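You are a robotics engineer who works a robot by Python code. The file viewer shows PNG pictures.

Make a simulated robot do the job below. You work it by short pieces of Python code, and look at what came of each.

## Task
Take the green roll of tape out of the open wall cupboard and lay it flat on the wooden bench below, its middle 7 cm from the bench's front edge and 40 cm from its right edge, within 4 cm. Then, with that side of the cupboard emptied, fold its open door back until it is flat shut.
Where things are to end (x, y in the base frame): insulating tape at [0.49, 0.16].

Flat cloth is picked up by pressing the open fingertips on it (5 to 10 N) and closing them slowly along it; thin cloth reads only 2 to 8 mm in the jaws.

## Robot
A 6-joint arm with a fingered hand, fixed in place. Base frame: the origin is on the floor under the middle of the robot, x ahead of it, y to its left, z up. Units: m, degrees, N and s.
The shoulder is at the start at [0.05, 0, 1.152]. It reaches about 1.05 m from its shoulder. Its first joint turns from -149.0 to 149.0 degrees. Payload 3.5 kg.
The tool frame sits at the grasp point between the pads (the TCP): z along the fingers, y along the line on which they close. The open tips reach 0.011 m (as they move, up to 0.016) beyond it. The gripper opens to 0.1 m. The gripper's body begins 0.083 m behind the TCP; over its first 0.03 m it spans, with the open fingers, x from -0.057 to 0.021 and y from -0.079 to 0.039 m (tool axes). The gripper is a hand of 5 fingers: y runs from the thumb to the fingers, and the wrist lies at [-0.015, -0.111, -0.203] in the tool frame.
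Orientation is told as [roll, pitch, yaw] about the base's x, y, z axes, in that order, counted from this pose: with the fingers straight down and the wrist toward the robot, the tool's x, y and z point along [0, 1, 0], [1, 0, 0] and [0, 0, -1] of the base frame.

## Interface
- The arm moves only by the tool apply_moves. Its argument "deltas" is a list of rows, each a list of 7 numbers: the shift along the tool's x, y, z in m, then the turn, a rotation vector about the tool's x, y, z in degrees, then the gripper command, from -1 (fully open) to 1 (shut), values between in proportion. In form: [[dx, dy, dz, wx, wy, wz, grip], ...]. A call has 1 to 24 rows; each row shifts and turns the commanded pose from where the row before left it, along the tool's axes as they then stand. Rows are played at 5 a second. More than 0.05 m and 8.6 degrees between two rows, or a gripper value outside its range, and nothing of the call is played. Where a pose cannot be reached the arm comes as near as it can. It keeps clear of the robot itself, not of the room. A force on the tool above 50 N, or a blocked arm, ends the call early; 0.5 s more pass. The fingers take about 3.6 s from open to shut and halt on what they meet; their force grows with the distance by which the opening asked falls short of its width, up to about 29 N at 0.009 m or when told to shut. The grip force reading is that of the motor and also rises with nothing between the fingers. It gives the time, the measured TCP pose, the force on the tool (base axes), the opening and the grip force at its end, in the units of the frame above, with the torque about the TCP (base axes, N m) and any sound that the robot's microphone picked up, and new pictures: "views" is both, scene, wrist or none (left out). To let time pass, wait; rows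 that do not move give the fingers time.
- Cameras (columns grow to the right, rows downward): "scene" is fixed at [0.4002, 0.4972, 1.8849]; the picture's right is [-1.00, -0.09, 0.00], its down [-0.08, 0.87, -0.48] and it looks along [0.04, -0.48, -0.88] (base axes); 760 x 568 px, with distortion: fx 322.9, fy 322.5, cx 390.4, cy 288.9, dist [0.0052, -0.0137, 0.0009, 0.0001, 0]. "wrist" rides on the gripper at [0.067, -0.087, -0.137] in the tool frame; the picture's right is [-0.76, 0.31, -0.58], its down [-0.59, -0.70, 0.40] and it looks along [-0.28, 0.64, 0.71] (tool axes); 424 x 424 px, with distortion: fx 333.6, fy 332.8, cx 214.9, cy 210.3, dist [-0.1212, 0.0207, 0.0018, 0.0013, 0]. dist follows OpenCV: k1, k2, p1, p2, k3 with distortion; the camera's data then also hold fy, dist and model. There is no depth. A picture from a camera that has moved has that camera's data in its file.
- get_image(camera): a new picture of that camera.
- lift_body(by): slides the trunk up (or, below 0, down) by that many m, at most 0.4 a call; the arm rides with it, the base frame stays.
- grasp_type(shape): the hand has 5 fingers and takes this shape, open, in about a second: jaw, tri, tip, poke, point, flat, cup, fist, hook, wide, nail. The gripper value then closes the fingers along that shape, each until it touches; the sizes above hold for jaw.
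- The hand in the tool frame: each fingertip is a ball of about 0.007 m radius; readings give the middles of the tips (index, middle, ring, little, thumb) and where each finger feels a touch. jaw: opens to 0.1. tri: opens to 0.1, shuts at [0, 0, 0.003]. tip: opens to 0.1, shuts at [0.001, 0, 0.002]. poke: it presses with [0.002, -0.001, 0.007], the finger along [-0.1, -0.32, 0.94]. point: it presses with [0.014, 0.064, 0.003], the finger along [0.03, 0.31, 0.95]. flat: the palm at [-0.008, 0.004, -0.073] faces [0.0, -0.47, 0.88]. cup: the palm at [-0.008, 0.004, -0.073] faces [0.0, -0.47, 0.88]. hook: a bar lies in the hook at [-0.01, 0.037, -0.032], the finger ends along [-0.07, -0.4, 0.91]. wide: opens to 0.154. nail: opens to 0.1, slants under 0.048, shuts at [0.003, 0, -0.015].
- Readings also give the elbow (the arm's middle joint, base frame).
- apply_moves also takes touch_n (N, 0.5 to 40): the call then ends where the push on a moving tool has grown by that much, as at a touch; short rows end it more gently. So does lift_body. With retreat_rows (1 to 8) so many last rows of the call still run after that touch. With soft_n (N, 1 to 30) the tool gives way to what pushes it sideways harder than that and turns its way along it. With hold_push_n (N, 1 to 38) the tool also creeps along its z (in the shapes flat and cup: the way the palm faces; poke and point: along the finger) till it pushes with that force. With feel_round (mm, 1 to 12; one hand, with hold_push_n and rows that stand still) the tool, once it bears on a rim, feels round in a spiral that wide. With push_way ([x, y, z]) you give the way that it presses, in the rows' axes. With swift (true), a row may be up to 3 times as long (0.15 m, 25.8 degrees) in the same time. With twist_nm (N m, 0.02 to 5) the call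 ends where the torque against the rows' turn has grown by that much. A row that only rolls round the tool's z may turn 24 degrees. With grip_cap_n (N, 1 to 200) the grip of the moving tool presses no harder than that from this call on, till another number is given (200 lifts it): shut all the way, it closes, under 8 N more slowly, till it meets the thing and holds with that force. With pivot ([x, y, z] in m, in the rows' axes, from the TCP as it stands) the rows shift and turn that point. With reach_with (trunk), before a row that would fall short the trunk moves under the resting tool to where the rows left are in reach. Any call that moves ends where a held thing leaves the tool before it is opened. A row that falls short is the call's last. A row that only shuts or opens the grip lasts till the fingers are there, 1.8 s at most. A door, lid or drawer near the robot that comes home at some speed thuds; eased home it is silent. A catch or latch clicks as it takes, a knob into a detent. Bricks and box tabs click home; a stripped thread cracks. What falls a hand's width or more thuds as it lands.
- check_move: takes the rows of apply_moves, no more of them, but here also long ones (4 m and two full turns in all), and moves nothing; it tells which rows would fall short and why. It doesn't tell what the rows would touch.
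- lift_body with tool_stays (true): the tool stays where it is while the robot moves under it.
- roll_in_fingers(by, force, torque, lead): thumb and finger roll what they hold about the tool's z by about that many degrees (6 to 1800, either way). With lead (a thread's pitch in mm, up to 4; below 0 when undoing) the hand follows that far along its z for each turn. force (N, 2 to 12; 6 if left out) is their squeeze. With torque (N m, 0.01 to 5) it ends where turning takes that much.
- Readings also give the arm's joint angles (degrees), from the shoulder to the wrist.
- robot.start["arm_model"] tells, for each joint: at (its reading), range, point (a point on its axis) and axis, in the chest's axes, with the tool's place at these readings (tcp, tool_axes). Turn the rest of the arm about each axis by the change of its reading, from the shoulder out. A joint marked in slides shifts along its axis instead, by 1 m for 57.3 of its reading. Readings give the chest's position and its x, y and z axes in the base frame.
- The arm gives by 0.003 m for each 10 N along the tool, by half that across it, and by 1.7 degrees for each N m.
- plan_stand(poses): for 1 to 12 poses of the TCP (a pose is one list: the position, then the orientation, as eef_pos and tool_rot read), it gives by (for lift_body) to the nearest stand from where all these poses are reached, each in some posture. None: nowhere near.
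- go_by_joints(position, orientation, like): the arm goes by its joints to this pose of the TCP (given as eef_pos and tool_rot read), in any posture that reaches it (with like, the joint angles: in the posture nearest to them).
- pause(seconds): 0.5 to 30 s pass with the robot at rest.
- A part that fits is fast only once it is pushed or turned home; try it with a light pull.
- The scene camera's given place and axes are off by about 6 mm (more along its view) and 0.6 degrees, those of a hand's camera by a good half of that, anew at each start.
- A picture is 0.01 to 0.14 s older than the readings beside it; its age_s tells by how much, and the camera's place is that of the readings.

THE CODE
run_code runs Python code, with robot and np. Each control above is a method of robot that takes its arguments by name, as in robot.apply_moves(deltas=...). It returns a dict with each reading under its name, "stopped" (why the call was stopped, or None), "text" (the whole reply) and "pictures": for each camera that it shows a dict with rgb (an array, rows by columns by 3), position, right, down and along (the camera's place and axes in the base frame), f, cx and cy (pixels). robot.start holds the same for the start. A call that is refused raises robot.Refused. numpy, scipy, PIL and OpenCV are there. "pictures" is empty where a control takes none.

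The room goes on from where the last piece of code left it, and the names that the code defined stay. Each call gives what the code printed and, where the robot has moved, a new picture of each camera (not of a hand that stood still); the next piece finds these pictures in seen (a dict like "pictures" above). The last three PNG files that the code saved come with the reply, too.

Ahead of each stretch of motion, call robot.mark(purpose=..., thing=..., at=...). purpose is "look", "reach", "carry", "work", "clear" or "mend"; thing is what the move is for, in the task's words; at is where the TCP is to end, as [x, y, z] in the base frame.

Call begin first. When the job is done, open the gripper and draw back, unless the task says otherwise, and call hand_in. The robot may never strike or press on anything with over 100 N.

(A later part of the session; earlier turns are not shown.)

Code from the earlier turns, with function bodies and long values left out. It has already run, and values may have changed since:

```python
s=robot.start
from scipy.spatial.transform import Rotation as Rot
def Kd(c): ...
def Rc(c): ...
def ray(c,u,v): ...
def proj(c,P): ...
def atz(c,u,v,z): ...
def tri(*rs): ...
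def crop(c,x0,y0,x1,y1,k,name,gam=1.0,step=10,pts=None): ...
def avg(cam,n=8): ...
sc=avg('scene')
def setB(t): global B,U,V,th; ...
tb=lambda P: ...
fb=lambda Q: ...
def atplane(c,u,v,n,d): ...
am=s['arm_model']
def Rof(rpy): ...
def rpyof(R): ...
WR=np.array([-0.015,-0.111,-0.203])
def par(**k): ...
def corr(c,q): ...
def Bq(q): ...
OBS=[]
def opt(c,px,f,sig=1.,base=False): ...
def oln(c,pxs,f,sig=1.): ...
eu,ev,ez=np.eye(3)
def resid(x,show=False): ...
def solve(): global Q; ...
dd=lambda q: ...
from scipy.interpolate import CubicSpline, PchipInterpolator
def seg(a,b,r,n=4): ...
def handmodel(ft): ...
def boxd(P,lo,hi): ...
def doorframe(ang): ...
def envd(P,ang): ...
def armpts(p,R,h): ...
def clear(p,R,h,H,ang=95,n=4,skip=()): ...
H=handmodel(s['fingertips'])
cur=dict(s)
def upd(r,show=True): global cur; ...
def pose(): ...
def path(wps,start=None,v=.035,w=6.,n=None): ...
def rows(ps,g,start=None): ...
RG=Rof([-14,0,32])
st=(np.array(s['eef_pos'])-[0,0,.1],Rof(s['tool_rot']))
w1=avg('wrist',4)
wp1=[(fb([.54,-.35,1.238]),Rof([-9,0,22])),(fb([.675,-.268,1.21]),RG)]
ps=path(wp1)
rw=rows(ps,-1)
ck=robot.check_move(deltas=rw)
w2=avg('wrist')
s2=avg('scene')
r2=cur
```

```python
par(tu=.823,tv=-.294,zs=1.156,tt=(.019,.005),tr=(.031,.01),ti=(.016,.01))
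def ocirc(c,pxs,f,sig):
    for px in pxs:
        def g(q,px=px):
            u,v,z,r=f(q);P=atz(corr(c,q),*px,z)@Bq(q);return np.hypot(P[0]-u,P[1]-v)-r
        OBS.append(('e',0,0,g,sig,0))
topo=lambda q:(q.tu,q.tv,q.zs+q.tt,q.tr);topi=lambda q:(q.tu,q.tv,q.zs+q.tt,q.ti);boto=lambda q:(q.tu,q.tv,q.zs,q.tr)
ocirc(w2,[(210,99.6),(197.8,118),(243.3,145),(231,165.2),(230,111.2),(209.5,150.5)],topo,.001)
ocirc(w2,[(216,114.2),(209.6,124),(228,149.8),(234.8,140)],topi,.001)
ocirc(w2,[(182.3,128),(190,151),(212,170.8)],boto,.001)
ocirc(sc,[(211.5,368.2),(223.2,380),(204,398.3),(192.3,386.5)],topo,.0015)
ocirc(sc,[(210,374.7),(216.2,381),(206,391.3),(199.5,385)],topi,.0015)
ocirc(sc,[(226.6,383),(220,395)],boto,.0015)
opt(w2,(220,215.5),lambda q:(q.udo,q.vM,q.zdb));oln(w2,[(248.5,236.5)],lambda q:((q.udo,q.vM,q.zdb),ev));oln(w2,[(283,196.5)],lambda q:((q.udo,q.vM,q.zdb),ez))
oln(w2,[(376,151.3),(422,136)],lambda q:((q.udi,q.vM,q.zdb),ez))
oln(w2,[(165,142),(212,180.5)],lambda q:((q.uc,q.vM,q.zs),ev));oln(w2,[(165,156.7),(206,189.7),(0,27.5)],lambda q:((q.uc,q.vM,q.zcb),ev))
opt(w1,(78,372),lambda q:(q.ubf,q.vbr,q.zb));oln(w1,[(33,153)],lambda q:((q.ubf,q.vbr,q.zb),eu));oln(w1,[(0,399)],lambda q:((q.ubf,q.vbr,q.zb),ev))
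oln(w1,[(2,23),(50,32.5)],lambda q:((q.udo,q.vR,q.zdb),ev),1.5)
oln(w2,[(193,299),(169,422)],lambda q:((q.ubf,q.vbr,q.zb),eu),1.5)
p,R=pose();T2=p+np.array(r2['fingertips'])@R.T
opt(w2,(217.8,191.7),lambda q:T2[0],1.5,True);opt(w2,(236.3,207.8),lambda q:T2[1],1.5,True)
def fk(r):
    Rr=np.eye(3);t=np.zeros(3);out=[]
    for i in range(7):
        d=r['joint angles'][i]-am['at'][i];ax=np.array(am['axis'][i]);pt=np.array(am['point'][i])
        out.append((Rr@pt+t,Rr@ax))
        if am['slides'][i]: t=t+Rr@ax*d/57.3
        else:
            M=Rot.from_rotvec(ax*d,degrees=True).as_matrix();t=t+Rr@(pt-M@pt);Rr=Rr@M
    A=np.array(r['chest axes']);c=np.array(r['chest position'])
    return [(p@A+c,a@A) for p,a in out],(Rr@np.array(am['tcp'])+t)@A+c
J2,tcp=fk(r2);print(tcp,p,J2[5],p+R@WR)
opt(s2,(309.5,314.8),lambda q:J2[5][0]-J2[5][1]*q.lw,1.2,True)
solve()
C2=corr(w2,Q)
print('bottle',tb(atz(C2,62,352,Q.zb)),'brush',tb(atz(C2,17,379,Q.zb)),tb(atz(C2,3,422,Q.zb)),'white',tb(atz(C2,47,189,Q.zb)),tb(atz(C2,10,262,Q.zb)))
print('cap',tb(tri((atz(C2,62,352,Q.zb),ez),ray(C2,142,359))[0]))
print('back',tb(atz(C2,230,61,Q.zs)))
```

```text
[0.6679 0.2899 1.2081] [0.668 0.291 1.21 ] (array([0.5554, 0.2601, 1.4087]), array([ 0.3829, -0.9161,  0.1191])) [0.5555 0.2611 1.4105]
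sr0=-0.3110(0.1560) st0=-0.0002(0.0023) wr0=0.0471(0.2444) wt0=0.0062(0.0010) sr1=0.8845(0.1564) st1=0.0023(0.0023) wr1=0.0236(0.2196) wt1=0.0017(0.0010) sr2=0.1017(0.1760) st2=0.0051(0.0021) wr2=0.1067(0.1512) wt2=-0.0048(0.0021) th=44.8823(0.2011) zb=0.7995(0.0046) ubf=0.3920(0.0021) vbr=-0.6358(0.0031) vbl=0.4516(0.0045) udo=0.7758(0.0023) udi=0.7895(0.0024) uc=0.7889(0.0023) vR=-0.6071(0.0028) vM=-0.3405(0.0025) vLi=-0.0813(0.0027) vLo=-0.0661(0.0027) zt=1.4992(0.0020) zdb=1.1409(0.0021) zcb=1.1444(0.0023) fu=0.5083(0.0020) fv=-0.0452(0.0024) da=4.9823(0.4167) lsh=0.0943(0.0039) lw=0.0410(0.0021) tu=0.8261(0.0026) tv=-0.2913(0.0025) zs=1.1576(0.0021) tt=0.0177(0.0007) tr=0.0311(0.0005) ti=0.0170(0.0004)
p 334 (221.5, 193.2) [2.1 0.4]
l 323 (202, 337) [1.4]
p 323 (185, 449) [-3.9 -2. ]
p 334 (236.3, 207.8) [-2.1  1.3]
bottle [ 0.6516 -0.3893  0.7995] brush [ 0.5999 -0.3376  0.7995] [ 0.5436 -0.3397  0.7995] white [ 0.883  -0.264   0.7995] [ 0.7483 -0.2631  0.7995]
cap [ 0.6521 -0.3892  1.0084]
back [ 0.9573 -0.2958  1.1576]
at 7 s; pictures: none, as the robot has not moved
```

```python
ZS=Q.zs;HINGE=np.array([.776,-.070]);H=handmodel(cur['fingertips'])
G=fb([Q.tu,Q.tv,Q.zs+.0105])-RG@[0,0,.008];g=tb(G);print(g)
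ps=path([(fb([.76,-.277,1.208]),RG),(fb([g[0]-.018,g[1]+.003,1.204]),RG),(fb([g[0]-.002,g[1],1.195]),RG),(fb([g[0],g[1],1.183]),RG)],v=.018)
for p,R in ps: print(tb(p),clear(p,R,1.041,H,n=3,skip=('fing-shelf','thumb-shelf')))
rw=rows(ps,np.linspace(-.97,-.8,len(ps)))
ck=robot.check_move(deltas=rw);print(ck['text'])
if ck['text'].startswith('every'):
    robot.mark(purpose='reach',thing='green roll of tape',at=[float(x) for x in G])
    upd(robot.apply_moves(deltas=rw))
    w3=avg('wrist');s3=avg('scene');r3=cur
    ring=lambda u,v,z,r:fb([[u+r*np.cos(a),v+r*np.sin(a),z] for a in np.linspace(0,6.28,60)])
    p,R=pose();T3=p+np.array(cur['fingertips'])@R.T;print(tb(T3))
    pp=np.r_[ring(*topo(Q)),ring(*boto(Q)),T3]
    crop(w3,90,150,330,390,5,'a.png',0.8,10,proj(corr(w3,Q),pp))
    crop(s3,160,330,260,430,10,'b.png',0.8,10,proj(corr(s3,Q),pp))
```

```text
[ 0.8265 -0.2894  1.1759]
[ 0.6841 -0.2659  1.2098] ('L0.684 el33 bend84', [(0.04, 'wrist-lamp'), (0.048, 'cam-door'), (0.057, 'fing-rhandle')])
[ 0.695  -0.2673  1.2094] ('L0.693 el32 bend84', [(0.039, 'wrist-lamp'), (0.049, 'cam-door'), (0.051, 'fing-rdoor')])
[ 0.7112 -0.2695  1.2089] ('L0.706 el31 bend83', [(0.04, 'wrist-lamp'), (0.043, 'fing-rdoor'), (0.046, 'palm-rdoor')])
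[ 0.7274 -0.2718  1.2084] ('L0.720 el31 bend82', [(0.033, 'fing-rdoor'), (0.034, 'palm-rdoor'), (0.04, 'wrist-lamp')])
[ 0.7434 -0.2742  1.2081] ('L0.734 el30 bend82', [(0.024, 'fing-rdoor'), (0.026, 'palm-rdoor'), (0.04, 'wrist-lamp')])
[ 0.7591 -0.2768  1.208 ] ('L0.747 el29 bend81', [(0.02, 'fing-rdoor'), (0.022, 'palm-rdoor'), (0.04, 'wrist-lamp')])
[ 0.7746 -0.2797  1.208 ] ('L0.761 el29 bend81', [(0.018, 'fing-rdoor'), (0.019, 'palm-rdoor'), (0.04, 'wrist-lamp')])
[ 0.7903 -0.2828  1.2072] ('L0.775 el28 bend80', [(0.022, 'palm-rdoor'), (0.023, 'fing-rdoor'), (0.041, 'wrist-lamp')])
[ 0.8067 -0.2861  1.2045] ('L0.788 el28 bend79', [(0.024, 'palm-rdoor'), (0.028, 'fing-rdoor'), (0.044, 'wrist-lamp')])
[ 0.8222 -0.2891  1.1979] ('L0.799 el27 bend79', [(0.027, 'palm-rdoor'), (0.03, 'fing-rdoor'), (0.049, 'wrist-rdoor')])
[ 0.8262 -0.2896  1.1887] ('L0.799 el26 bend78', [(0.028, 'palm-rdoor'), (0.031, 'fing-rdoor'), (0.048, 'wrist-rdoor')])
[ 0.8265 -0.2894  1.183 ] ('L0.797 el25 bend77', [(0.028, 'palm-rdoor'), (0.032, 'fing-rdoor'), (0.048, 'wrist-rdoor')])
every row is in reach
fingertips at the last pose, as now bent (base frame): [[0.831, 0.414, 1.18], [0.843, 0.399, 1.18], [0.781, 0.358, 1.228], [0.787, 0.352, 1.237], [0.74, 0.346, 1.179]]
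{'stopped': None, 'time_s': 10.2, 'eef_pos': [0.7905, 0.3779, 1.1815], 'tool_rot': [-13.8, 0.0, 32.2], 'wrist_force': [-0.1, 0.3, 0.3], 'ft_torque': [0.0, 0.0, 0.0], 'width': 0.0829, 'grip_force': 0.0, 'shape': 'tri', 'fingertips': [[0.0089, 0.0514, 0.0014], [-0.0089, 0.0517, 0.0041], [-0.0236, -0.0173, -0.0407], [-0.0328, -0.0165, -0.0489], [0.0006, -0.0529, 0.0029]], 'joint angles': [-28.8, 115.5, 0.0, 18.0, -9.1, -77.4, -9.2], "joints allow a turn about the tool's z of": [50.0, -20.0], 'trunk travel left (down, up)': [-0.537, 0.173], 'chest position': [-0.0012, 0.0015, 1.0407]} 
 bench-frame [ 0.8268 -0.2901  1.1815]
[[ 0.8788 -0.2932  1.178 ]
 [ 0.8751 -0.3108  1.1796]
 [ 0.807  -0.2991  1.2267]
 [ 0.8063 -0.3061  1.2368]
 [ 0.7751 -0.2785  1.1785]]
at 12 s; pictures: scene, wrist, a.png, b.png
```

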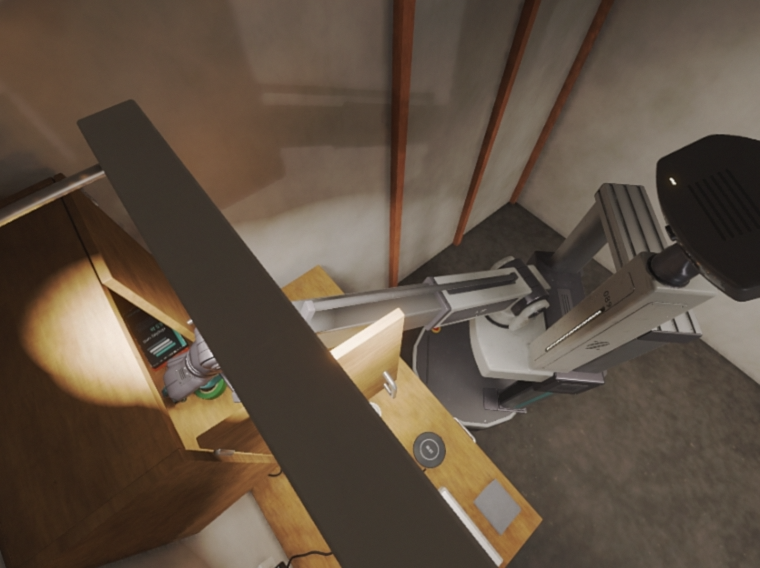

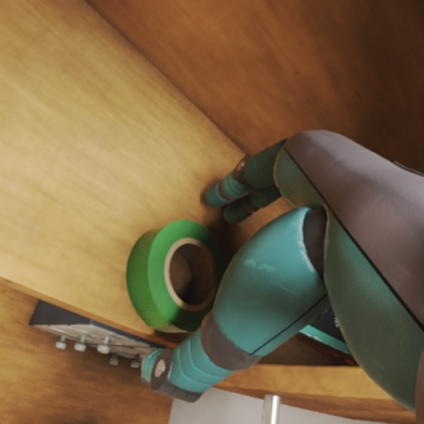

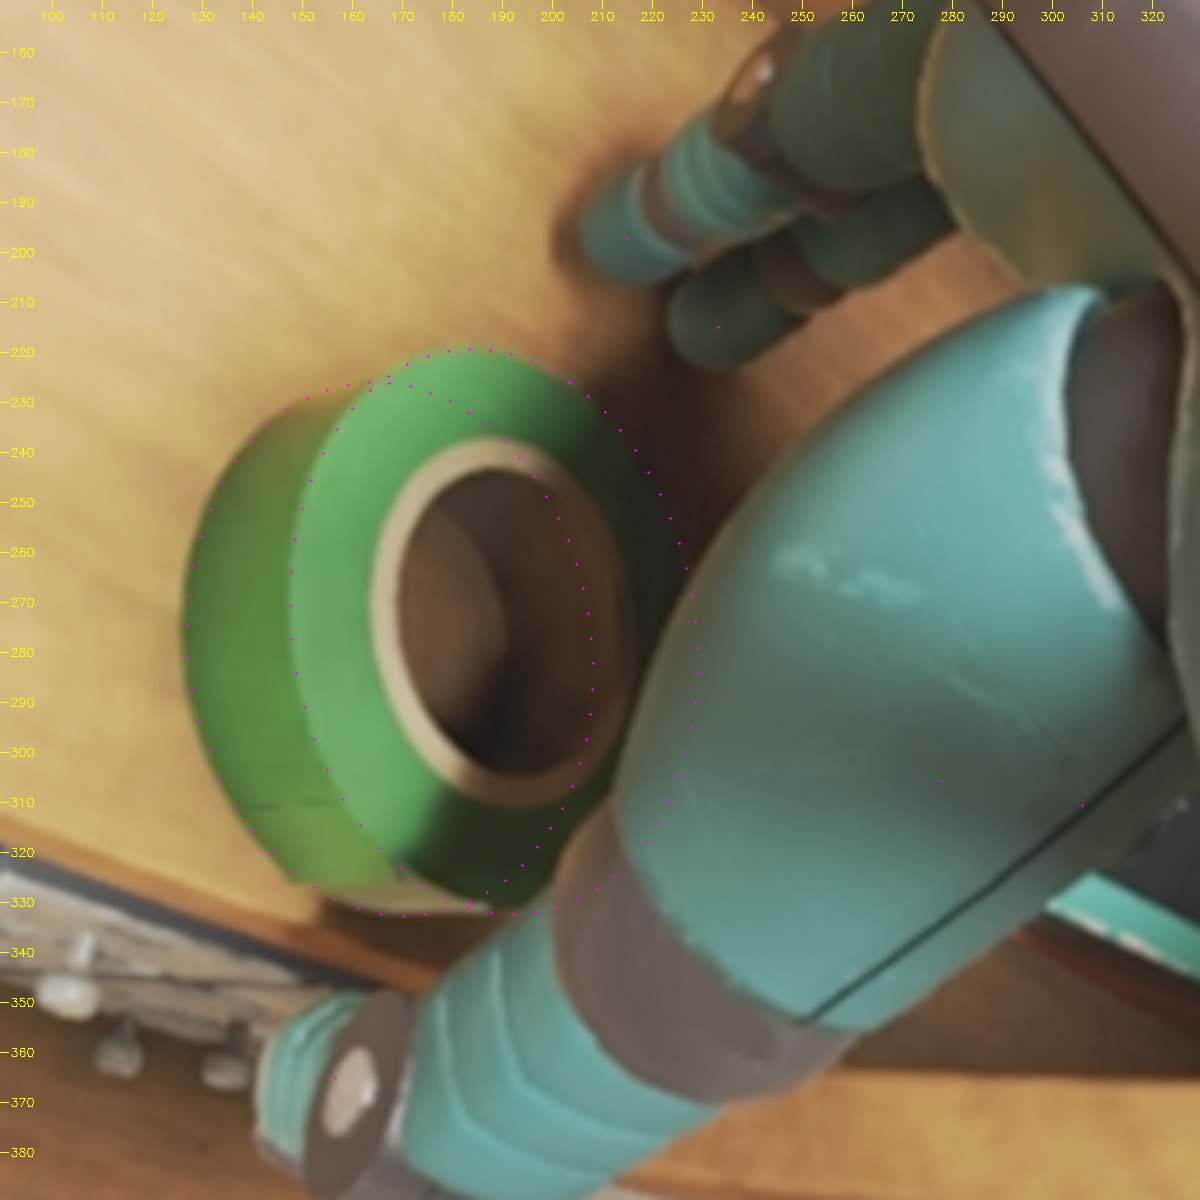

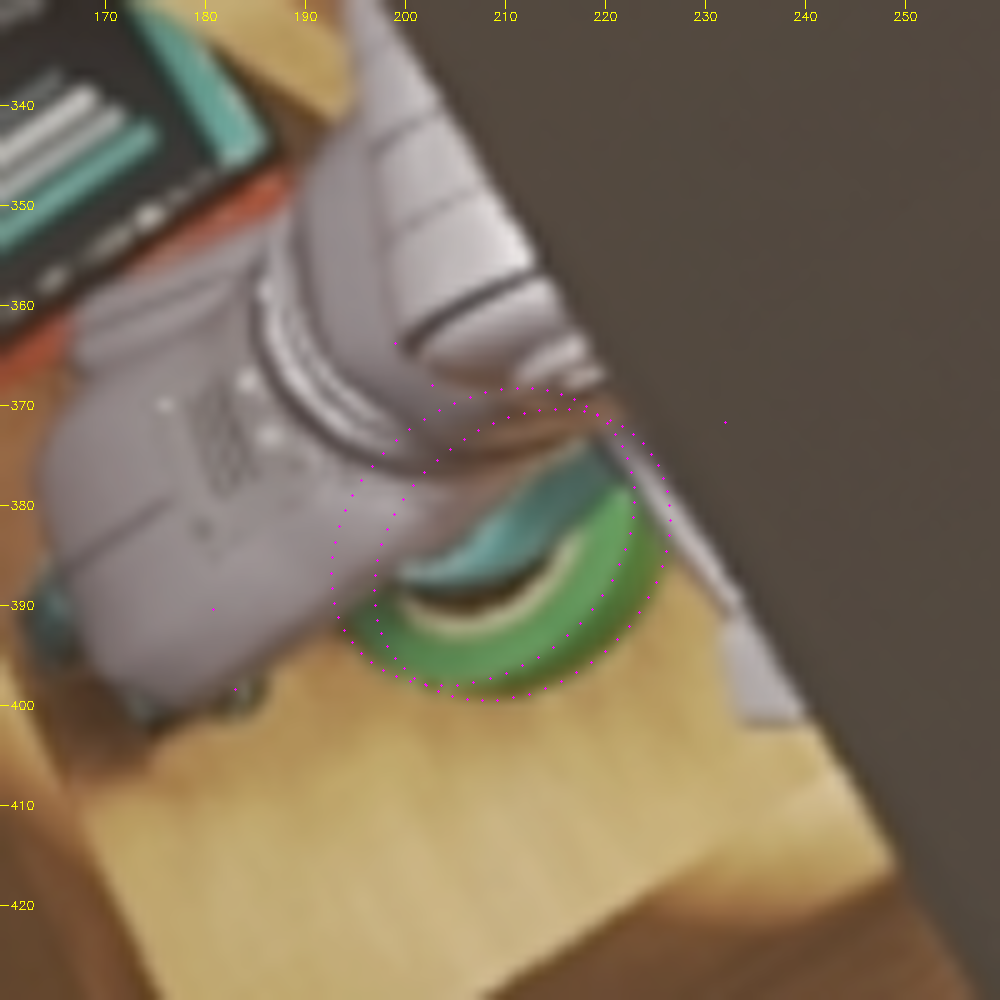

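```python
p,R=pose()
d=fb([0,.0003,-.0105])
robot.mark(purpose='reach',thing='green roll of tape',at=[float(x) for x in p+d])
rw=rows([(p+d*f,R) for f in(.4,.75,1)],[-.68,-.56,-.44])
upd(robot.apply_moves(deltas=rw,touch_n=4))
p,R=pose();T=p+np.array(cur['fingertips'])@R.T;print(tb(T))
if cur['stopped'] is None:
    upd(robot.apply_moves(deltas=[[0,0,0,0,0,0,0.0]],grip_cap_n=10))
    p,R=pose();T=p+np.array(cur['fingertips'])@R.T;print(tb(T))
w4=avg('wrist');r4=cur
crop(w4,90,150,330,390,5,'a.png',0.8,10,proj(corr(w4,Q),np.r_[ring(*topo(Q)),ring(*boto(Q)),T]))
```

```text
{'stopped': None, 'time_s': 13.6, 'eef_pos': [0.7897, 0.3771, 1.1723], 'tool_rot': [-13.8, 0.0, 32.2], 'wrist_force': [-0.1, 0.1, 0.3], 'ft_torque': [0.0, 0.02, 0.0], 'width': 0.0683, 'grip_force': 0.1, 'shape': 'tri', 'fingertips': [[0.0079, 0.0385, 0.0039], [-0.0091, 0.0403, 0.0037], [-0.0235, -0.0168, -0.0427], [-0.033, -0.0161, -0.0497], [-0.0002, -0.0375, 0.0028]], 'joint angles': [-28.8, 114.8, 0.0, 17.7, -9.1, -76.7, -9.1], "joints allow a turn about the tool's z of": [50.0, -20.0], 'trunk travel left (down, up)': [-0.537, 0.173], 'chest position': [-0.0011, 0.0015, 1.0407]} 
 bench-frame [ 0.8256 -0.2901  1.1723]
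[[ 0.8647 -0.2919  1.1666]
 [ 0.8628 -0.3084  1.1709]
 [ 0.8065 -0.2987  1.2194]
 [ 0.8055 -0.3062  1.2284]
 [ 0.7889 -0.2827  1.1696]]
{'stopped': None, 'time_s': 15.3, 'eef_pos': [0.7896, 0.3771, 1.1725], 'tool_rot': [-13.8, 0.0, 32.2], 'wrist_force': [0.4, -0.5, 0.0], 'mean force': [-0.03, 0.09, -0.14], 'ft_torque': [0.0, 0.02, -0.02], 'width': 0.0545, 'grip_force': 9.9, 'shape': 'tri', 'fingertips': [[0.0086, 0.0333, 0.0045], [-0.008, 0.0334, 0.0041], [-0.0225, -0.0187, -0.0472], [-0.0321, -0.0175, -0.0572], [0.0018, -0.0375, 0.0039]], 'touch': [[0.0072, 0.028, 0.0043], [-0.0079, 0.028, 0.0026], None, None, [0.0013, -0.0319, 0.0033]], 'joint angles': [-28.8, 114.8, 0.0, 17.7, -9.1, -76.7, -9.1], "joints allow a turn about the tool's z of": [50.0, -20.0], 'trunk travel left (down, up)': [-0.537, 0.173], 'chest position': [-0.0012, 0.0015, 1.0407]} 
 bench-frame [ 0.8256 -0.29    1.1725]
[[ 0.8597 -0.2902  1.1661]
 [ 0.8562 -0.3059  1.1704]
 [ 0.805  -0.2962  1.2237]
 [ 0.8047 -0.3032  1.2357]
 [ 0.7892 -0.281   1.1683]]
at 15 s; pictures: scene, wrist, a.png
```

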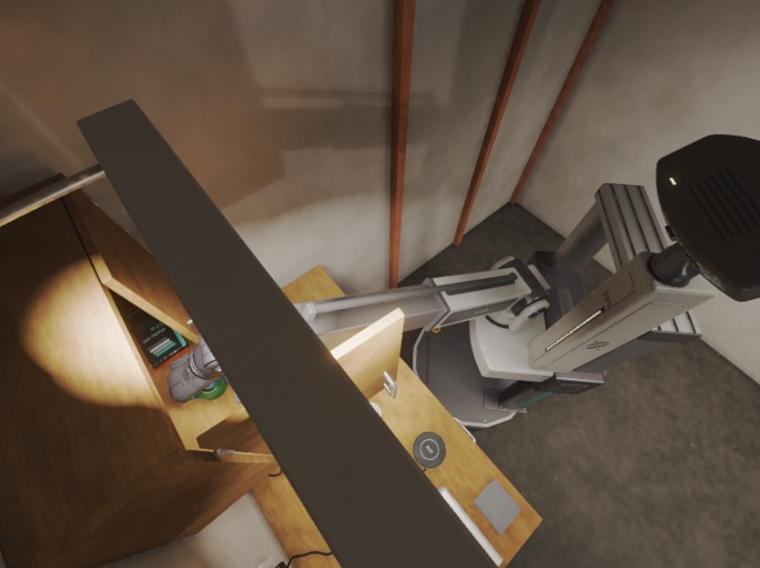

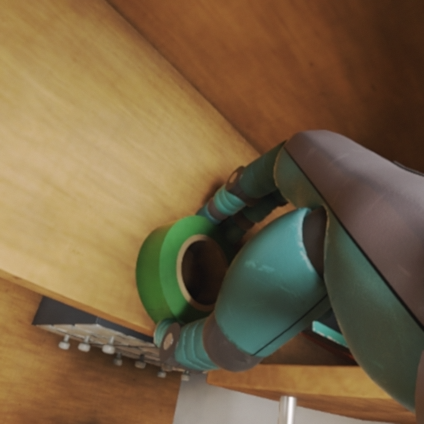

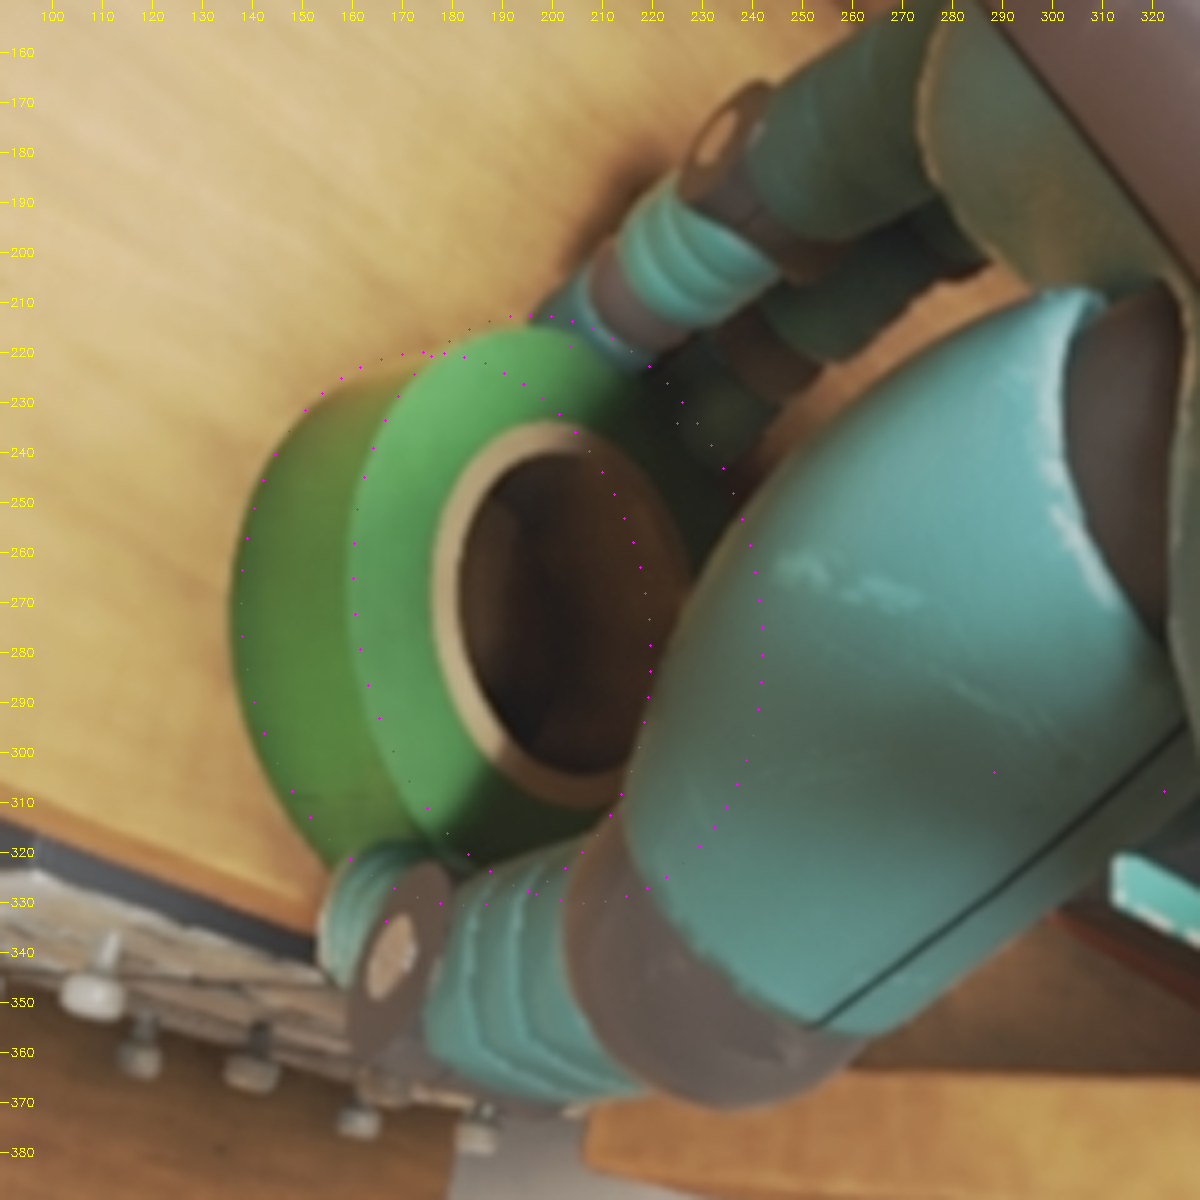

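```python
H=handmodel(cur['fingertips']);p,R=pose();RH=R.copy();g=tb(p)
TG=np.array([.4625,-.2335])
ps=path([(fb([g[0]-.004,g[1]+.001,1.188]),R),(fb([g[0]-.04,g[1]+.009,1.202]),R),(fb([.68,-.263,1.207]),R),(fb([*TG,1.21]),R)],v=.028)
for p_,R_ in ps: print(tb(p_),clear(p_,R_,1.041,H,n=3,skip=('fing-shelf','thumb-shelf')))
rw=rows(ps,0.0);ck=robot.check_move(deltas=rw);print(ck['text'])
if ck['text'].startswith('every'):
    robot.mark(purpose='carry',thing='green roll of tape',at=[float(x) for x in fb([*TG,.8145])])
    upd(robot.apply_moves(deltas=rw))
    w5=avg('wrist');s5=avg('scene');r5=cur
    crop(w5,0,0,424,424,3,'a.png',0.8,20,proj(corr(w5,Q),ring(*TG,.8,.031)))
```

```text
[ 0.8239 -0.2896  1.1818] ('L0.794 el25 bend77', [(0.027, 'palm-rdoor'), (0.032, 'fing-rdoor'), (0.047, 'wrist-rdoor')])
[ 0.8144 -0.2873  1.1951] ('L0.791 el27 bend79', [(0.025, 'palm-rdoor'), (0.031, 'fing-rdoor'), (0.052, 'wrist-rdoor')])
[ 0.7866 -0.2812  1.2019] ('L0.769 el28 bend80', [(0.021, 'palm-rdoor'), (0.022, 'fing-rdoor'), (0.046, 'wrist-lamp')])
[ 0.7575 -0.2754  1.2044] ('L0.744 el29 bend81', [(0.021, 'fing-rdoor'), (0.023, 'palm-rdoor'), (0.044, 'wrist-lamp')])
[ 0.7305 -0.2707  1.2059] ('L0.721 el30 bend82', [(0.032, 'fing-rdoor'), (0.034, 'palm-rdoor'), (0.042, 'wrist-lamp')])
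[ 0.7046 -0.2666  1.2066] ('L0.699 el32 bend83', [(0.042, 'wrist-lamp'), (0.048, 'cam-door'), (0.052, 'fing-rdoor')])
[ 0.679  -0.2629  1.207 ] ('L0.678 el33 bend84', [(0.044, 'wrist-lamp'), (0.046, 'cam-door'), (0.062, 'fing-rhandle')])
[ 0.653  -0.2592  1.2074] ('L0.656 el34 bend86', [(0.045, 'cam-door'), (0.052, 'wrist-lamp'), (0.07, 'arm-door')])
[ 0.6266 -0.2555  1.2077] ('L0.635 el35 bend87', [(0.043, 'cam-door'), (0.066, 'wrist-lamp'), (0.074, 'arm-door')])
[ 0.5998 -0.2518  1.2081] ('L0.614 el37 bend88', [(0.042, 'cam-door'), (0.073, 'cam-handle'), (0.077, 'wrist-door')])
[ 0.5727 -0.2482  1.2085] ('L0.593 el38 bend90', [(0.041, 'cam-door'), (0.073, 'cam-handle'), (0.078, 'wrist-door')])
[ 0.5454 -0.2445  1.2088] ('L0.572 el40 bend91', [(0.047, 'cam-door'), (0.08, 'cam-handle'), (0.084, 'wrist-door')])
[ 0.5179 -0.2408  1.2092] ('L0.552 el42 bend93', [(0.061, 'cam-door'), (0.094, 'cam-handle'), (0.095, 'wrist-door')])
[ 0.4902 -0.2372  1.2096] ('L0.532 el44 bend95', [(0.079, 'cam-door'), (0.111, 'wrist-door'), (0.112, 'cam-handle')])
[ 0.4717 -0.2347  1.2099] ('L0.520 el45 bend96', [(0.093, 'cam-door'), (0.123, 'wrist-door'), (0.126, 'cam-handle')])
[ 0.4625 -0.2335  1.21  ] ('L0.514 el46 bend97', [(0.1, 'cam-door'), (0.129, 'wrist-door'), (0.13, 'palm-door')])
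every row is in reach
fingertips at the last pose, as now bent (base frame): [[0.516, 0.185, 1.205], [0.525, 0.171, 1.209], [0.481, 0.143, 1.262], [0.486, 0.139, 1.273], [0.46, 0.142, 1.207]]
{'stopped': None, 'time_s': 19.6, 'eef_pos': [0.4917, 0.1621, 1.2112], 'tool_rot': [-14.2, 0.3, 32.2], 'wrist_force': [-0.1, -1.1, -0.1], 'ft_torque': [-0.02, -0.01, -0.02], 'width': 0.0539, 'grip_force': 10.4, 'shape': 'tri', 'fingertips': [[0.0081, 0.0327, 0.0042], [-0.008, 0.0334, 0.0041], [-0.0218, -0.0187, -0.0551], [-0.0311, -0.0169, -0.0626], [-0.0003, -0.0369, 0.0035]], 'touch': [[0.0078, 0.0282, 0.0041], [-0.0071, 0.0283, 0.0036], None, None, [0.0003, -0.0319, 0.0028]], 'joint angles': [-21.8, 136.0, 0.0, 1.9, -4.8, -97.3, -17.6], "joints allow a turn about the tool's z of": [80.0, -30.0], 'trunk travel left (down, up)': [-0.537, 0.173], 'chest position': [-0.0018, 0.001, 1.0407]} 
 bench-frame [ 0.4628 -0.2321  1.2112]
at 20 s; pictures: scene, wrist, a.png
```

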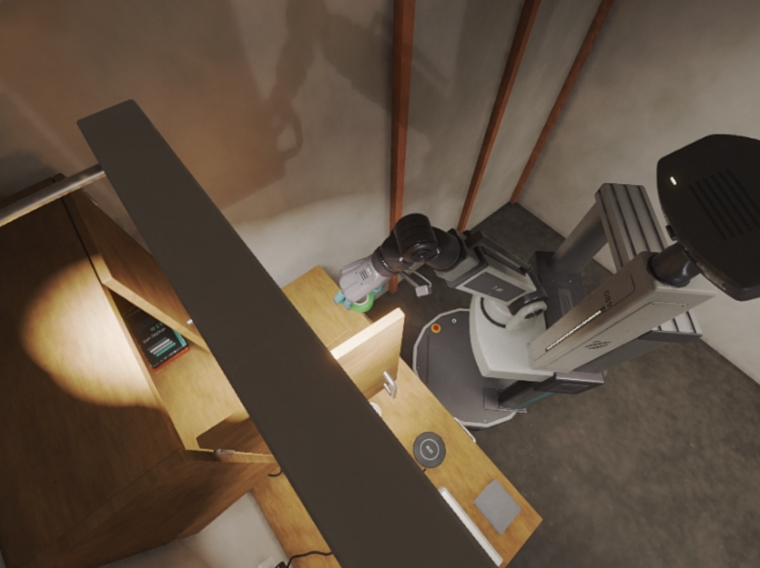

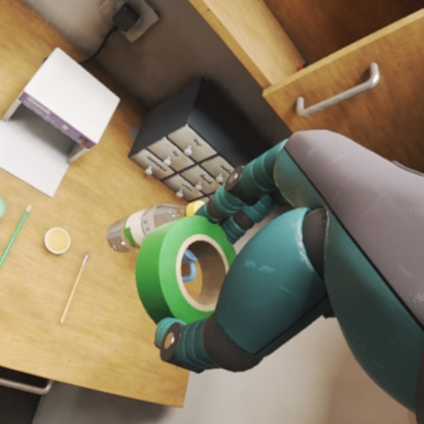

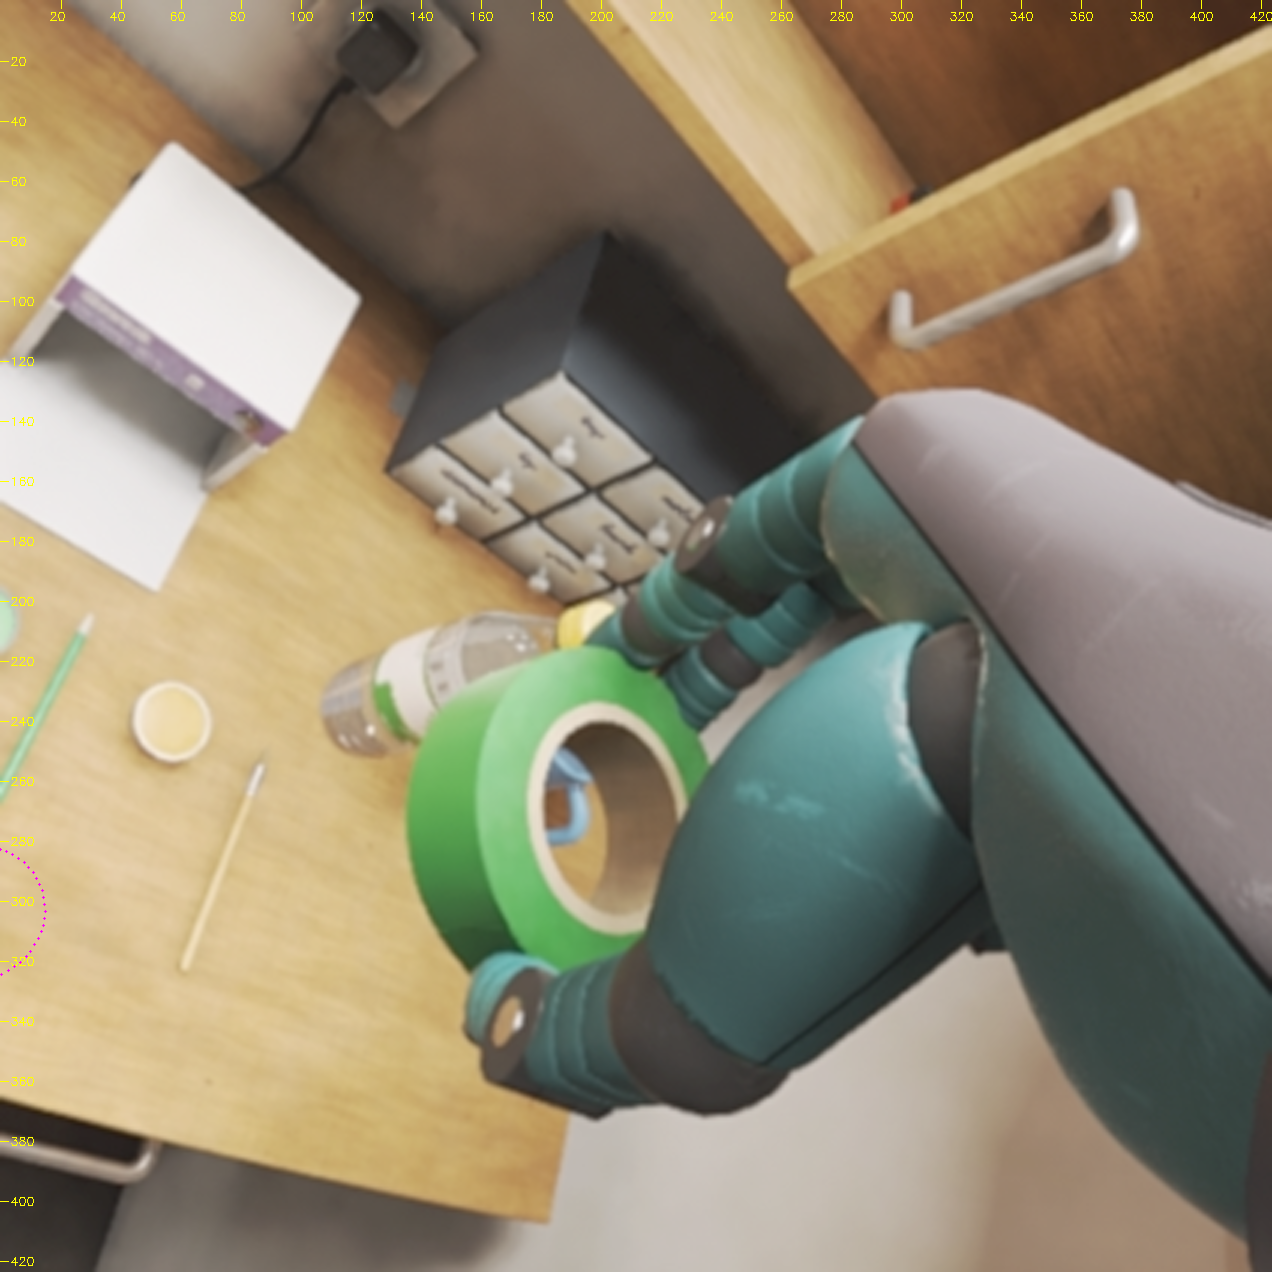

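```python
ocirc(w3,[(184,218.7),(147.6,270),(160,313)],topo,.001);ocirc(w3,[(189,243),(169.2,270),(193,304.5)],topi,.001);ocirc(w3,[(125.8,275),(137,241),(137,311)],boto,.001)
opt(w5,(182.7,407),lambda q:(q.ubf,q.vbr,q.zb));oln(w5,[(1,365.5)],lambda q:((q.ubf,q.vbr,q.zb),ev))
opt(w5,(262.5,95.5),lambda q:(q.udo,q.vM,q.zdb));oln(w5,[(422,17)],lambda q:((q.udo,q.vM,q.zdb),ez))
par(bu=.47,bv=-.34,ku=.85,kv=-.45,kz=.92)
opt(w5,(61.3,322.5),lambda q:(q.bu,q.bv,q.zb+.003));opt(s2,(347,330),lambda q:(q.bu,q.bv,q.zb+.003))
opt(w5,(187.3,123.5),lambda q:(q.ku,q.kv,q.kz));opt(w2,(134.3,220),lambda q:(q.ku,q.kv,q.kz))
solve()
C5=corr(w5,Q);C=corr(sc,Q)
print('green',tb(atz(C5,30.5,202,Q.zb+.003)),tb(atz(C5,0,266,Q.zb+.003)),'yellow',tb(atz(C5,88,251,Q.zb+.003)),tb(atz(C5,61.3,322.5,Q.zb+.003)),'pot',tb(atz(C5,57,240,Q.zb+.01)))
print('handle',[tb(atplane(C5,*px,U,Q.udo)) for px in[(300,99),(373,65)]])
hv=tb(atplane(C5,300,99,U,Q.udo))[1];print([tb(atplane(C5,*px,V,hv)) for px in[(301,112),(375,80)]])
print('book',tb(atz(C5,298,68,Q.zs)))
crop(w5,0,170,120,380,5,'a.png',1.5,10,proj(C5,ring(*TG,.8,.031)))
```

```text
sr0=-0.2969(0.1375) st0=0.0001(0.0022) wr0=0.1284(0.1779) wt0=0.0060(0.0008) sr1=0.8681(0.1496) st1=0.0022(0.0022) wr1=0.0492(0.1568) wt1=0.0020(0.0008) sr2=0.0052(0.1518) st2=0.0050(0.0017) wr2=0.0245(0.1159) wt2=-0.0056(0.0021) th=44.9872(0.1643) zb=0.7998(0.0035) ubf=0.3908(0.0019) vbr=-0.6368(0.0025) vbl=0.4509(0.0038) udo=0.7756(0.0020) udi=0.7897(0.0021) uc=0.7884(0.0019) vR=-0.6083(0.0025) vM=-0.3426(0.0021) vLi=-0.0826(0.0024) vLo=-0.0672(0.0024) zt=1.4986(0.0019) zdb=1.1402(0.0019) zcb=1.1443(0.0019) fu=0.5076(0.0018) fv=-0.0464(0.0022) da=4.9958(0.4128) lsh=0.0932(0.0037) lw=0.0410(0.0021) tu=0.8254(0.0018) tv=-0.2923(0.0022) zs=1.1578(0.0017) tt=0.0179(0.0007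) tr=0.0311(0.0003) ti=0.0170(0.0004) bu=0.4710(0.0022) bv=-0.3404(0.0025) ku=0.8207(0.0043) kv=-0.3481(0.0036) kz=0.9719(0.0056)
p 334 (221.5, 193.2) [2.2 0.4]
l 323 (202, 337) [1.4]
p 323 (185, 449) [-3.6 -2.1]
p 334 (236.3, 207.8) [-2.   1.3]
l 334 (422, 17) [1.5]
green [ 0.6237 -0.2174  0.8028] [ 0.5139 -0.2211  0.8028] yellow [ 0.5959 -0.3389  0.8028] [ 0.471  -0.3403  0.8028] pot [ 0.5857 -0.2798  0.8098]
handle [array([ 0.7756, -0.3749,  1.1797]), array([ 0.7756, -0.375 ,  1.2799])]
[array([ 0.7473, -0.3749,  1.1819]), array([ 0.7458, -0.3749,  1.2789])]
book [ 0.9009 -0.4015  1.1578]
at 20 s; pictures: a.png
```

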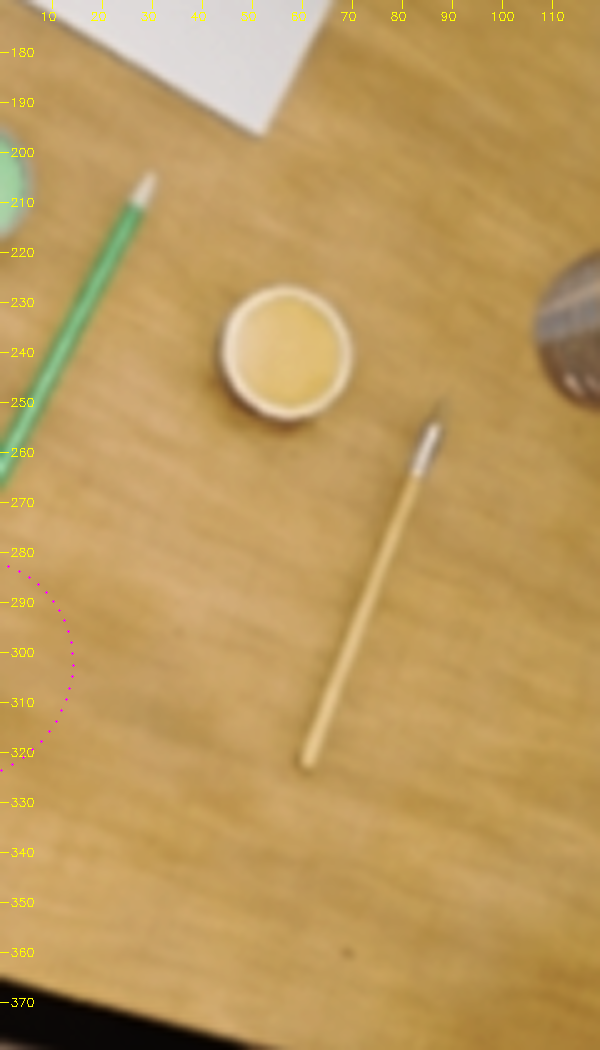

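```python
Cx=dict(C5);Cx['position']=C5['position']-[0,0,.355]
pp=proj(Cx,fb([[u,-.222,.803] for u in(.52,.49,.46,.43)]));print(pp)
if (pp[:,0]<150).all():
    upd(robot.lift_body(by=-0.355))
    w6=avg('wrist');s6=avg('scene');r6=cur
    crop(w6,0,0,424,424,3,'a.png',1,20,proj(corr(w6,Q),ring(.46,-.235,.8,.031)))
```

```text
[[153.0332 196.6098]
 [140.8389 233.4718]
 [127.1826 275.6342]
 [112.0139 323.6515]]
at 20 s; pictures: none, as the robot has not moved
```

```python
upd(robot.lift_body(by=-0.36))
w6=avg('wrist');s6=avg('scene');r6=cur
crop(w6,0,0,424,424,3,'a.png',1,20,proj(corr(w6,Q),ring(.46,-.235,.8,.031)))
```

```text
{'stopped': None, 'time_s': 24.1, 'eef_pos': [0.4927, 0.162, 0.8522], 'tool_rot': [-14.2, 0.3, 32.2], 'wrist_force': [0.8, -0.6, 0.1], 'ft_torque': [0.01, -0.03, 0.0], 'width': 0.0539, 'grip_force': 9.6, 'shape': 'tri', 'fingertips': [[0.0081, 0.0327, 0.0042], [-0.008, 0.0334, 0.0041], [-0.0218, -0.0187, -0.0551], [-0.0311, -0.0169, -0.0626], [-0.0003, -0.0369, 0.0035]], 'touch': [[0.0083, 0.028, 0.0035], [-0.0069, 0.0272, 0.0035], None, None, [0.0005, -0.0324, 0.0028]], 'joint angles': [-21.7, 136.1, 0.0, 2.0, -4.8, -97.4, -17.6], 'trunk travel left (down, up)': [-0.177, 0.533], 'chest position': [-0.0011, 0.0008, 0.6815]} 
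 bench-frame [ 0.463  -0.2337  0.8522]
at 24 s; pictures: scene, wrist, a.png
```

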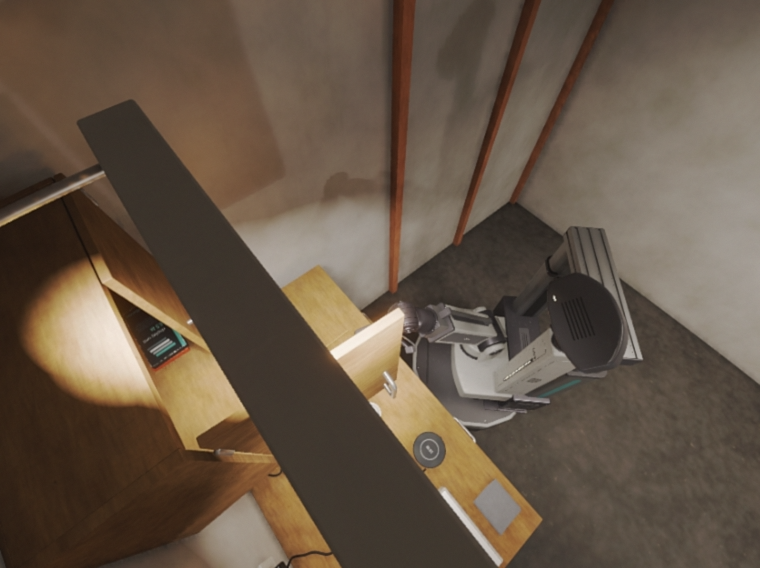

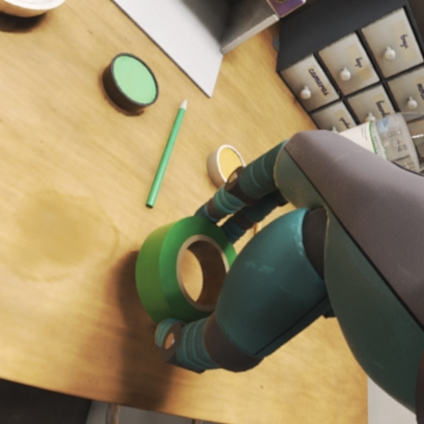

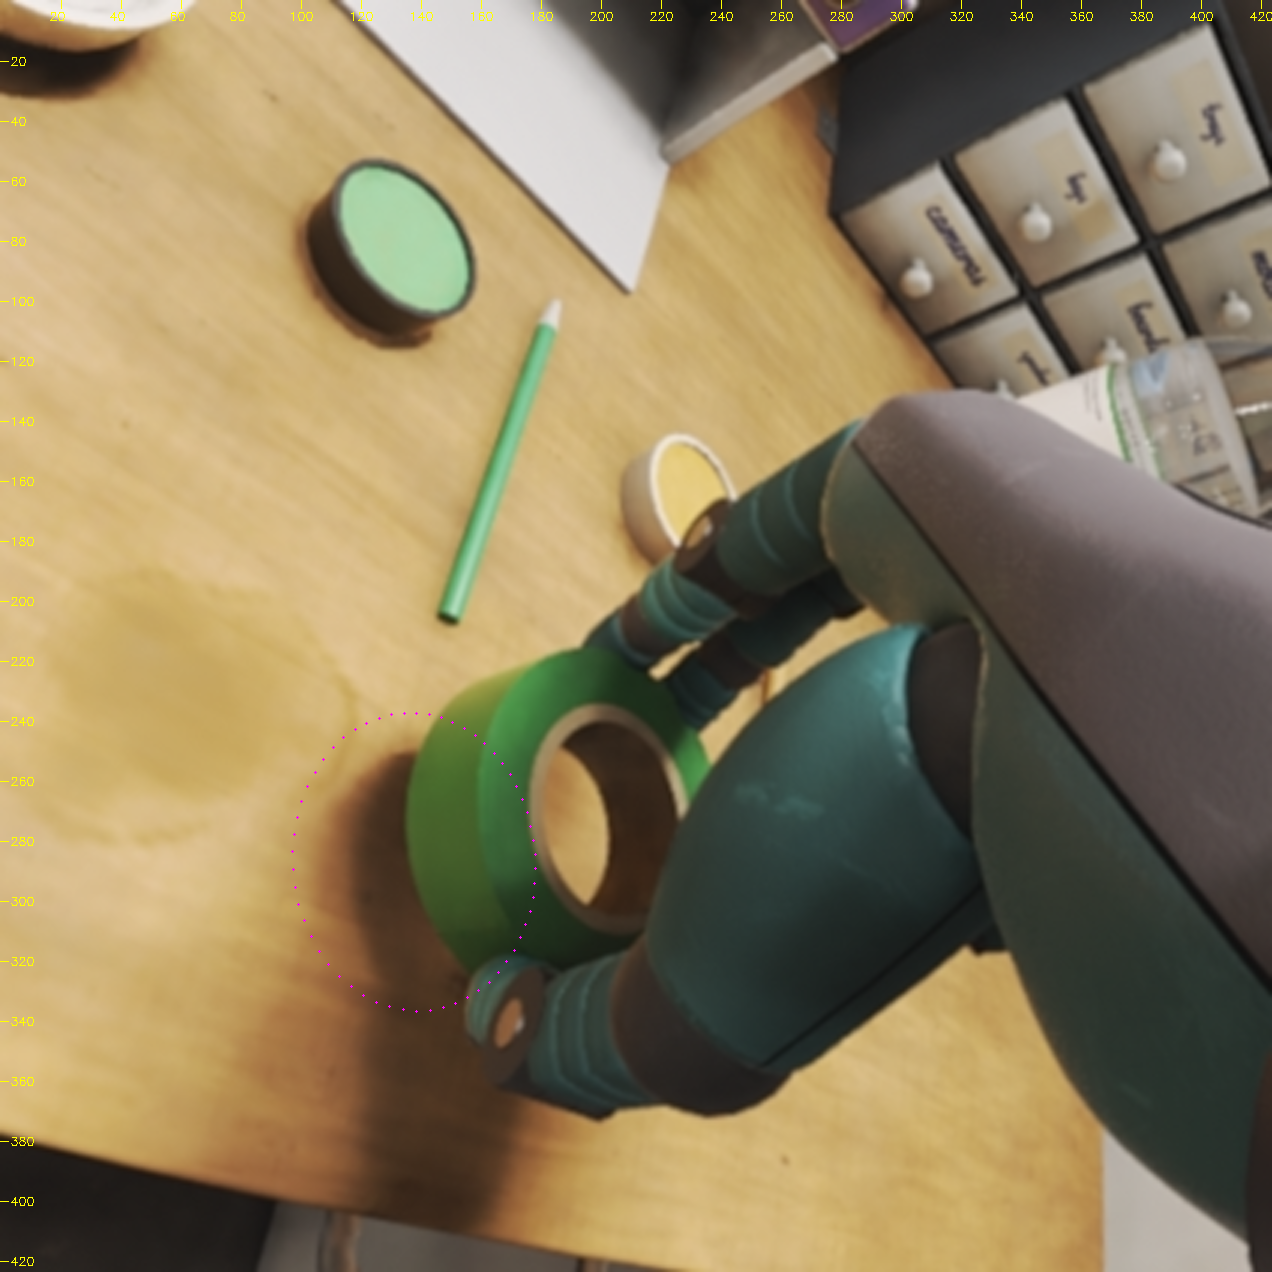

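```python
par(mu=.42,mv=-.38,nu=.65,nv=-.25,nz=.803)
opt(w5,(69,360),lambda q:(q.mu,q.mv,q.zb));opt(w6,(261.3,386),lambda q:(q.mu,q.mv,q.zb))
opt(w5,(52,196.7),lambda q:(q.nu,q.nv,q.nz));opt(w6,(209.8,97),lambda q:(q.nu,q.nv,q.nz))
oln(w6,[(1,377),(190,417)],lambda q:((q.ubf,q.vbr,q.zb),ev))
solve()
print('brush end',tb(atz(corr(w6,Q),149,206,Q.zb+.003)))
p,R=pose();H=handmodel(cur['fingertips'])
zp=Q.zb+1.1725-Q.zs;print(zp)
TG=np.array([.461,-.2385])
ps=[(fb([.462,-.236,.842]),RH),(fb([*TG,.831]),RH),(fb([*TG,zp+.007]),RH)]+[(fb([*TG,z]),RH) for z in np.arange(zp+.004,zp-.0061,-.002)]
print(clear(*ps[-1],.6815,H))
rw=rows(ps,0.0);ck=robot.check_move(deltas=rw);print(ck['text'])
if ck['text'].startswith('every'):
    robot.mark(purpose='carry',thing='green roll of tape',at=[float(x) for x in fb([*TG,zp])])
    upd(robot.apply_moves(deltas=rw,touch_n=2.5))
```

```text
sr0=-0.2826(0.1348) st0=0.0005(0.0022) wr0=0.1953(0.1506) wt0=0.0057(0.0007) sr1=0.8413(0.1462) st1=0.0024(0.0022) wr1=0.1264(0.1404) wt1=0.0023(0.0007) sr2=0.0092(0.1472) st2=0.0053(0.0017) wr2=0.0372(0.1069) wt2=-0.0059(0.0020) th=44.9912(0.1563) zb=0.8009(0.0022) ubf=0.3915(0.0015) vbr=-0.6370(0.0023) vbl=0.4499(0.0036) udo=0.7754(0.0019) udi=0.7894(0.0020) uc=0.7880(0.0019) vR=-0.6083(0.0024) vM=-0.3424(0.0020) vLi=-0.0824(0.0023) vLo=-0.0671(0.0023) zt=1.4985(0.0019) zdb=1.1408(0.0018) zcb=1.1448(0.0019) fu=0.5075(0.0018) fv=-0.0463(0.0021) da=4.9874(0.4106) lsh=0.0932(0.0037) lw=0.0411(0.0021) tu=0.8250(0.0018) tv=-0.2920(0.0021) zs=1.1583(0.0016) tt=0.0178(0.0007) tr=0.0311(0.0003) ti=0.0170(0.0004) bu=0.4713(0.0021) bv=-0.3402(0.0023) ku=0.8204(0.0043) kv=-0.3477(0.0034) kz=0.9730(0.0054) mu=0.4234(0.0017) mv=-0.3749(0.0027) nu=0.6503(0.0031) nv=-0.2439(0.0023) nz=0.8043(0.0027)
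p 334 (221.5, 193.2) [2.2 0.4]
l 323 (202, 337) [1.4]
p 323 (185, 449) [-3.5 -2.2]
p 334 (236.3, 207.8) [-2.   1.3]
l 334 (422, 17) [1.5]
brush end [ 0.5104 -0.2201  0.8039]
0.815130333814903
('L0.485 el43 bend94', [(-0.006, 'fing-bench'), (-0.003, 'thumb-bench'), (0.068, 'palm-bench'), (0.103, 'cam-bench')])
every row is in reach
fingertips at the last pose, as now bent (base frame): [[0.517, 0.182, 0.801], [0.527, 0.167, 0.806], [0.482, 0.141, 0.866], [0.487, 0.136, 0.876], [0.463, 0.138, 0.804]]
{'stopped': "stopped in row 7: the force on the tool changed by as much as was asked; the commanded pose now lies on the row's line, as far along as the tool got", 'time_s': 26.6, 'eef_pos': [0.4942, 0.1563, 0.8148], 'tool_rot': [-13.8, 0.1, 32.4], 'wrist_force': [0.0, -0.3, -0.5], 'ft_torque': [0.01, -0.05, 0.02], 'width': 0.0539, 'grip_force': 10.0, 'shape': 'tri', 'fingertips': [[0.0081, 0.0327, 0.0042], [-0.008, 0.0334, 0.0041], [-0.0218, -0.0187, -0.0551], [-0.0311, -0.0169, -0.0626], [-0.0003, -0.0369, 0.0035]], 'touch': [[0.0077, 0.028, 0.0033], [-0.0073, 0.0284, 0.0043], None, None, [-0.0005, -0.0314, 0.0029]], 'joint angles': [-20.6, 133.3, 0.0, 0.5, -3.7, -94.4, -17.9], "joints allow a turn about the tool's z of": [10.0, -30.0], 'trunk travel left (down, up)': [-0.177, 0.533], 'chest position': [-0.0011, 0.0008, 0.6815], 'stopped in row 7': "the force on the tool changed by as much as was asked; the commanded pose now lies on the row's line, as far along as the tool got"} 
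 bench-frame [ 0.46   -0.2389  0.8148]
at 27 s; pictures: scene, wrist
```

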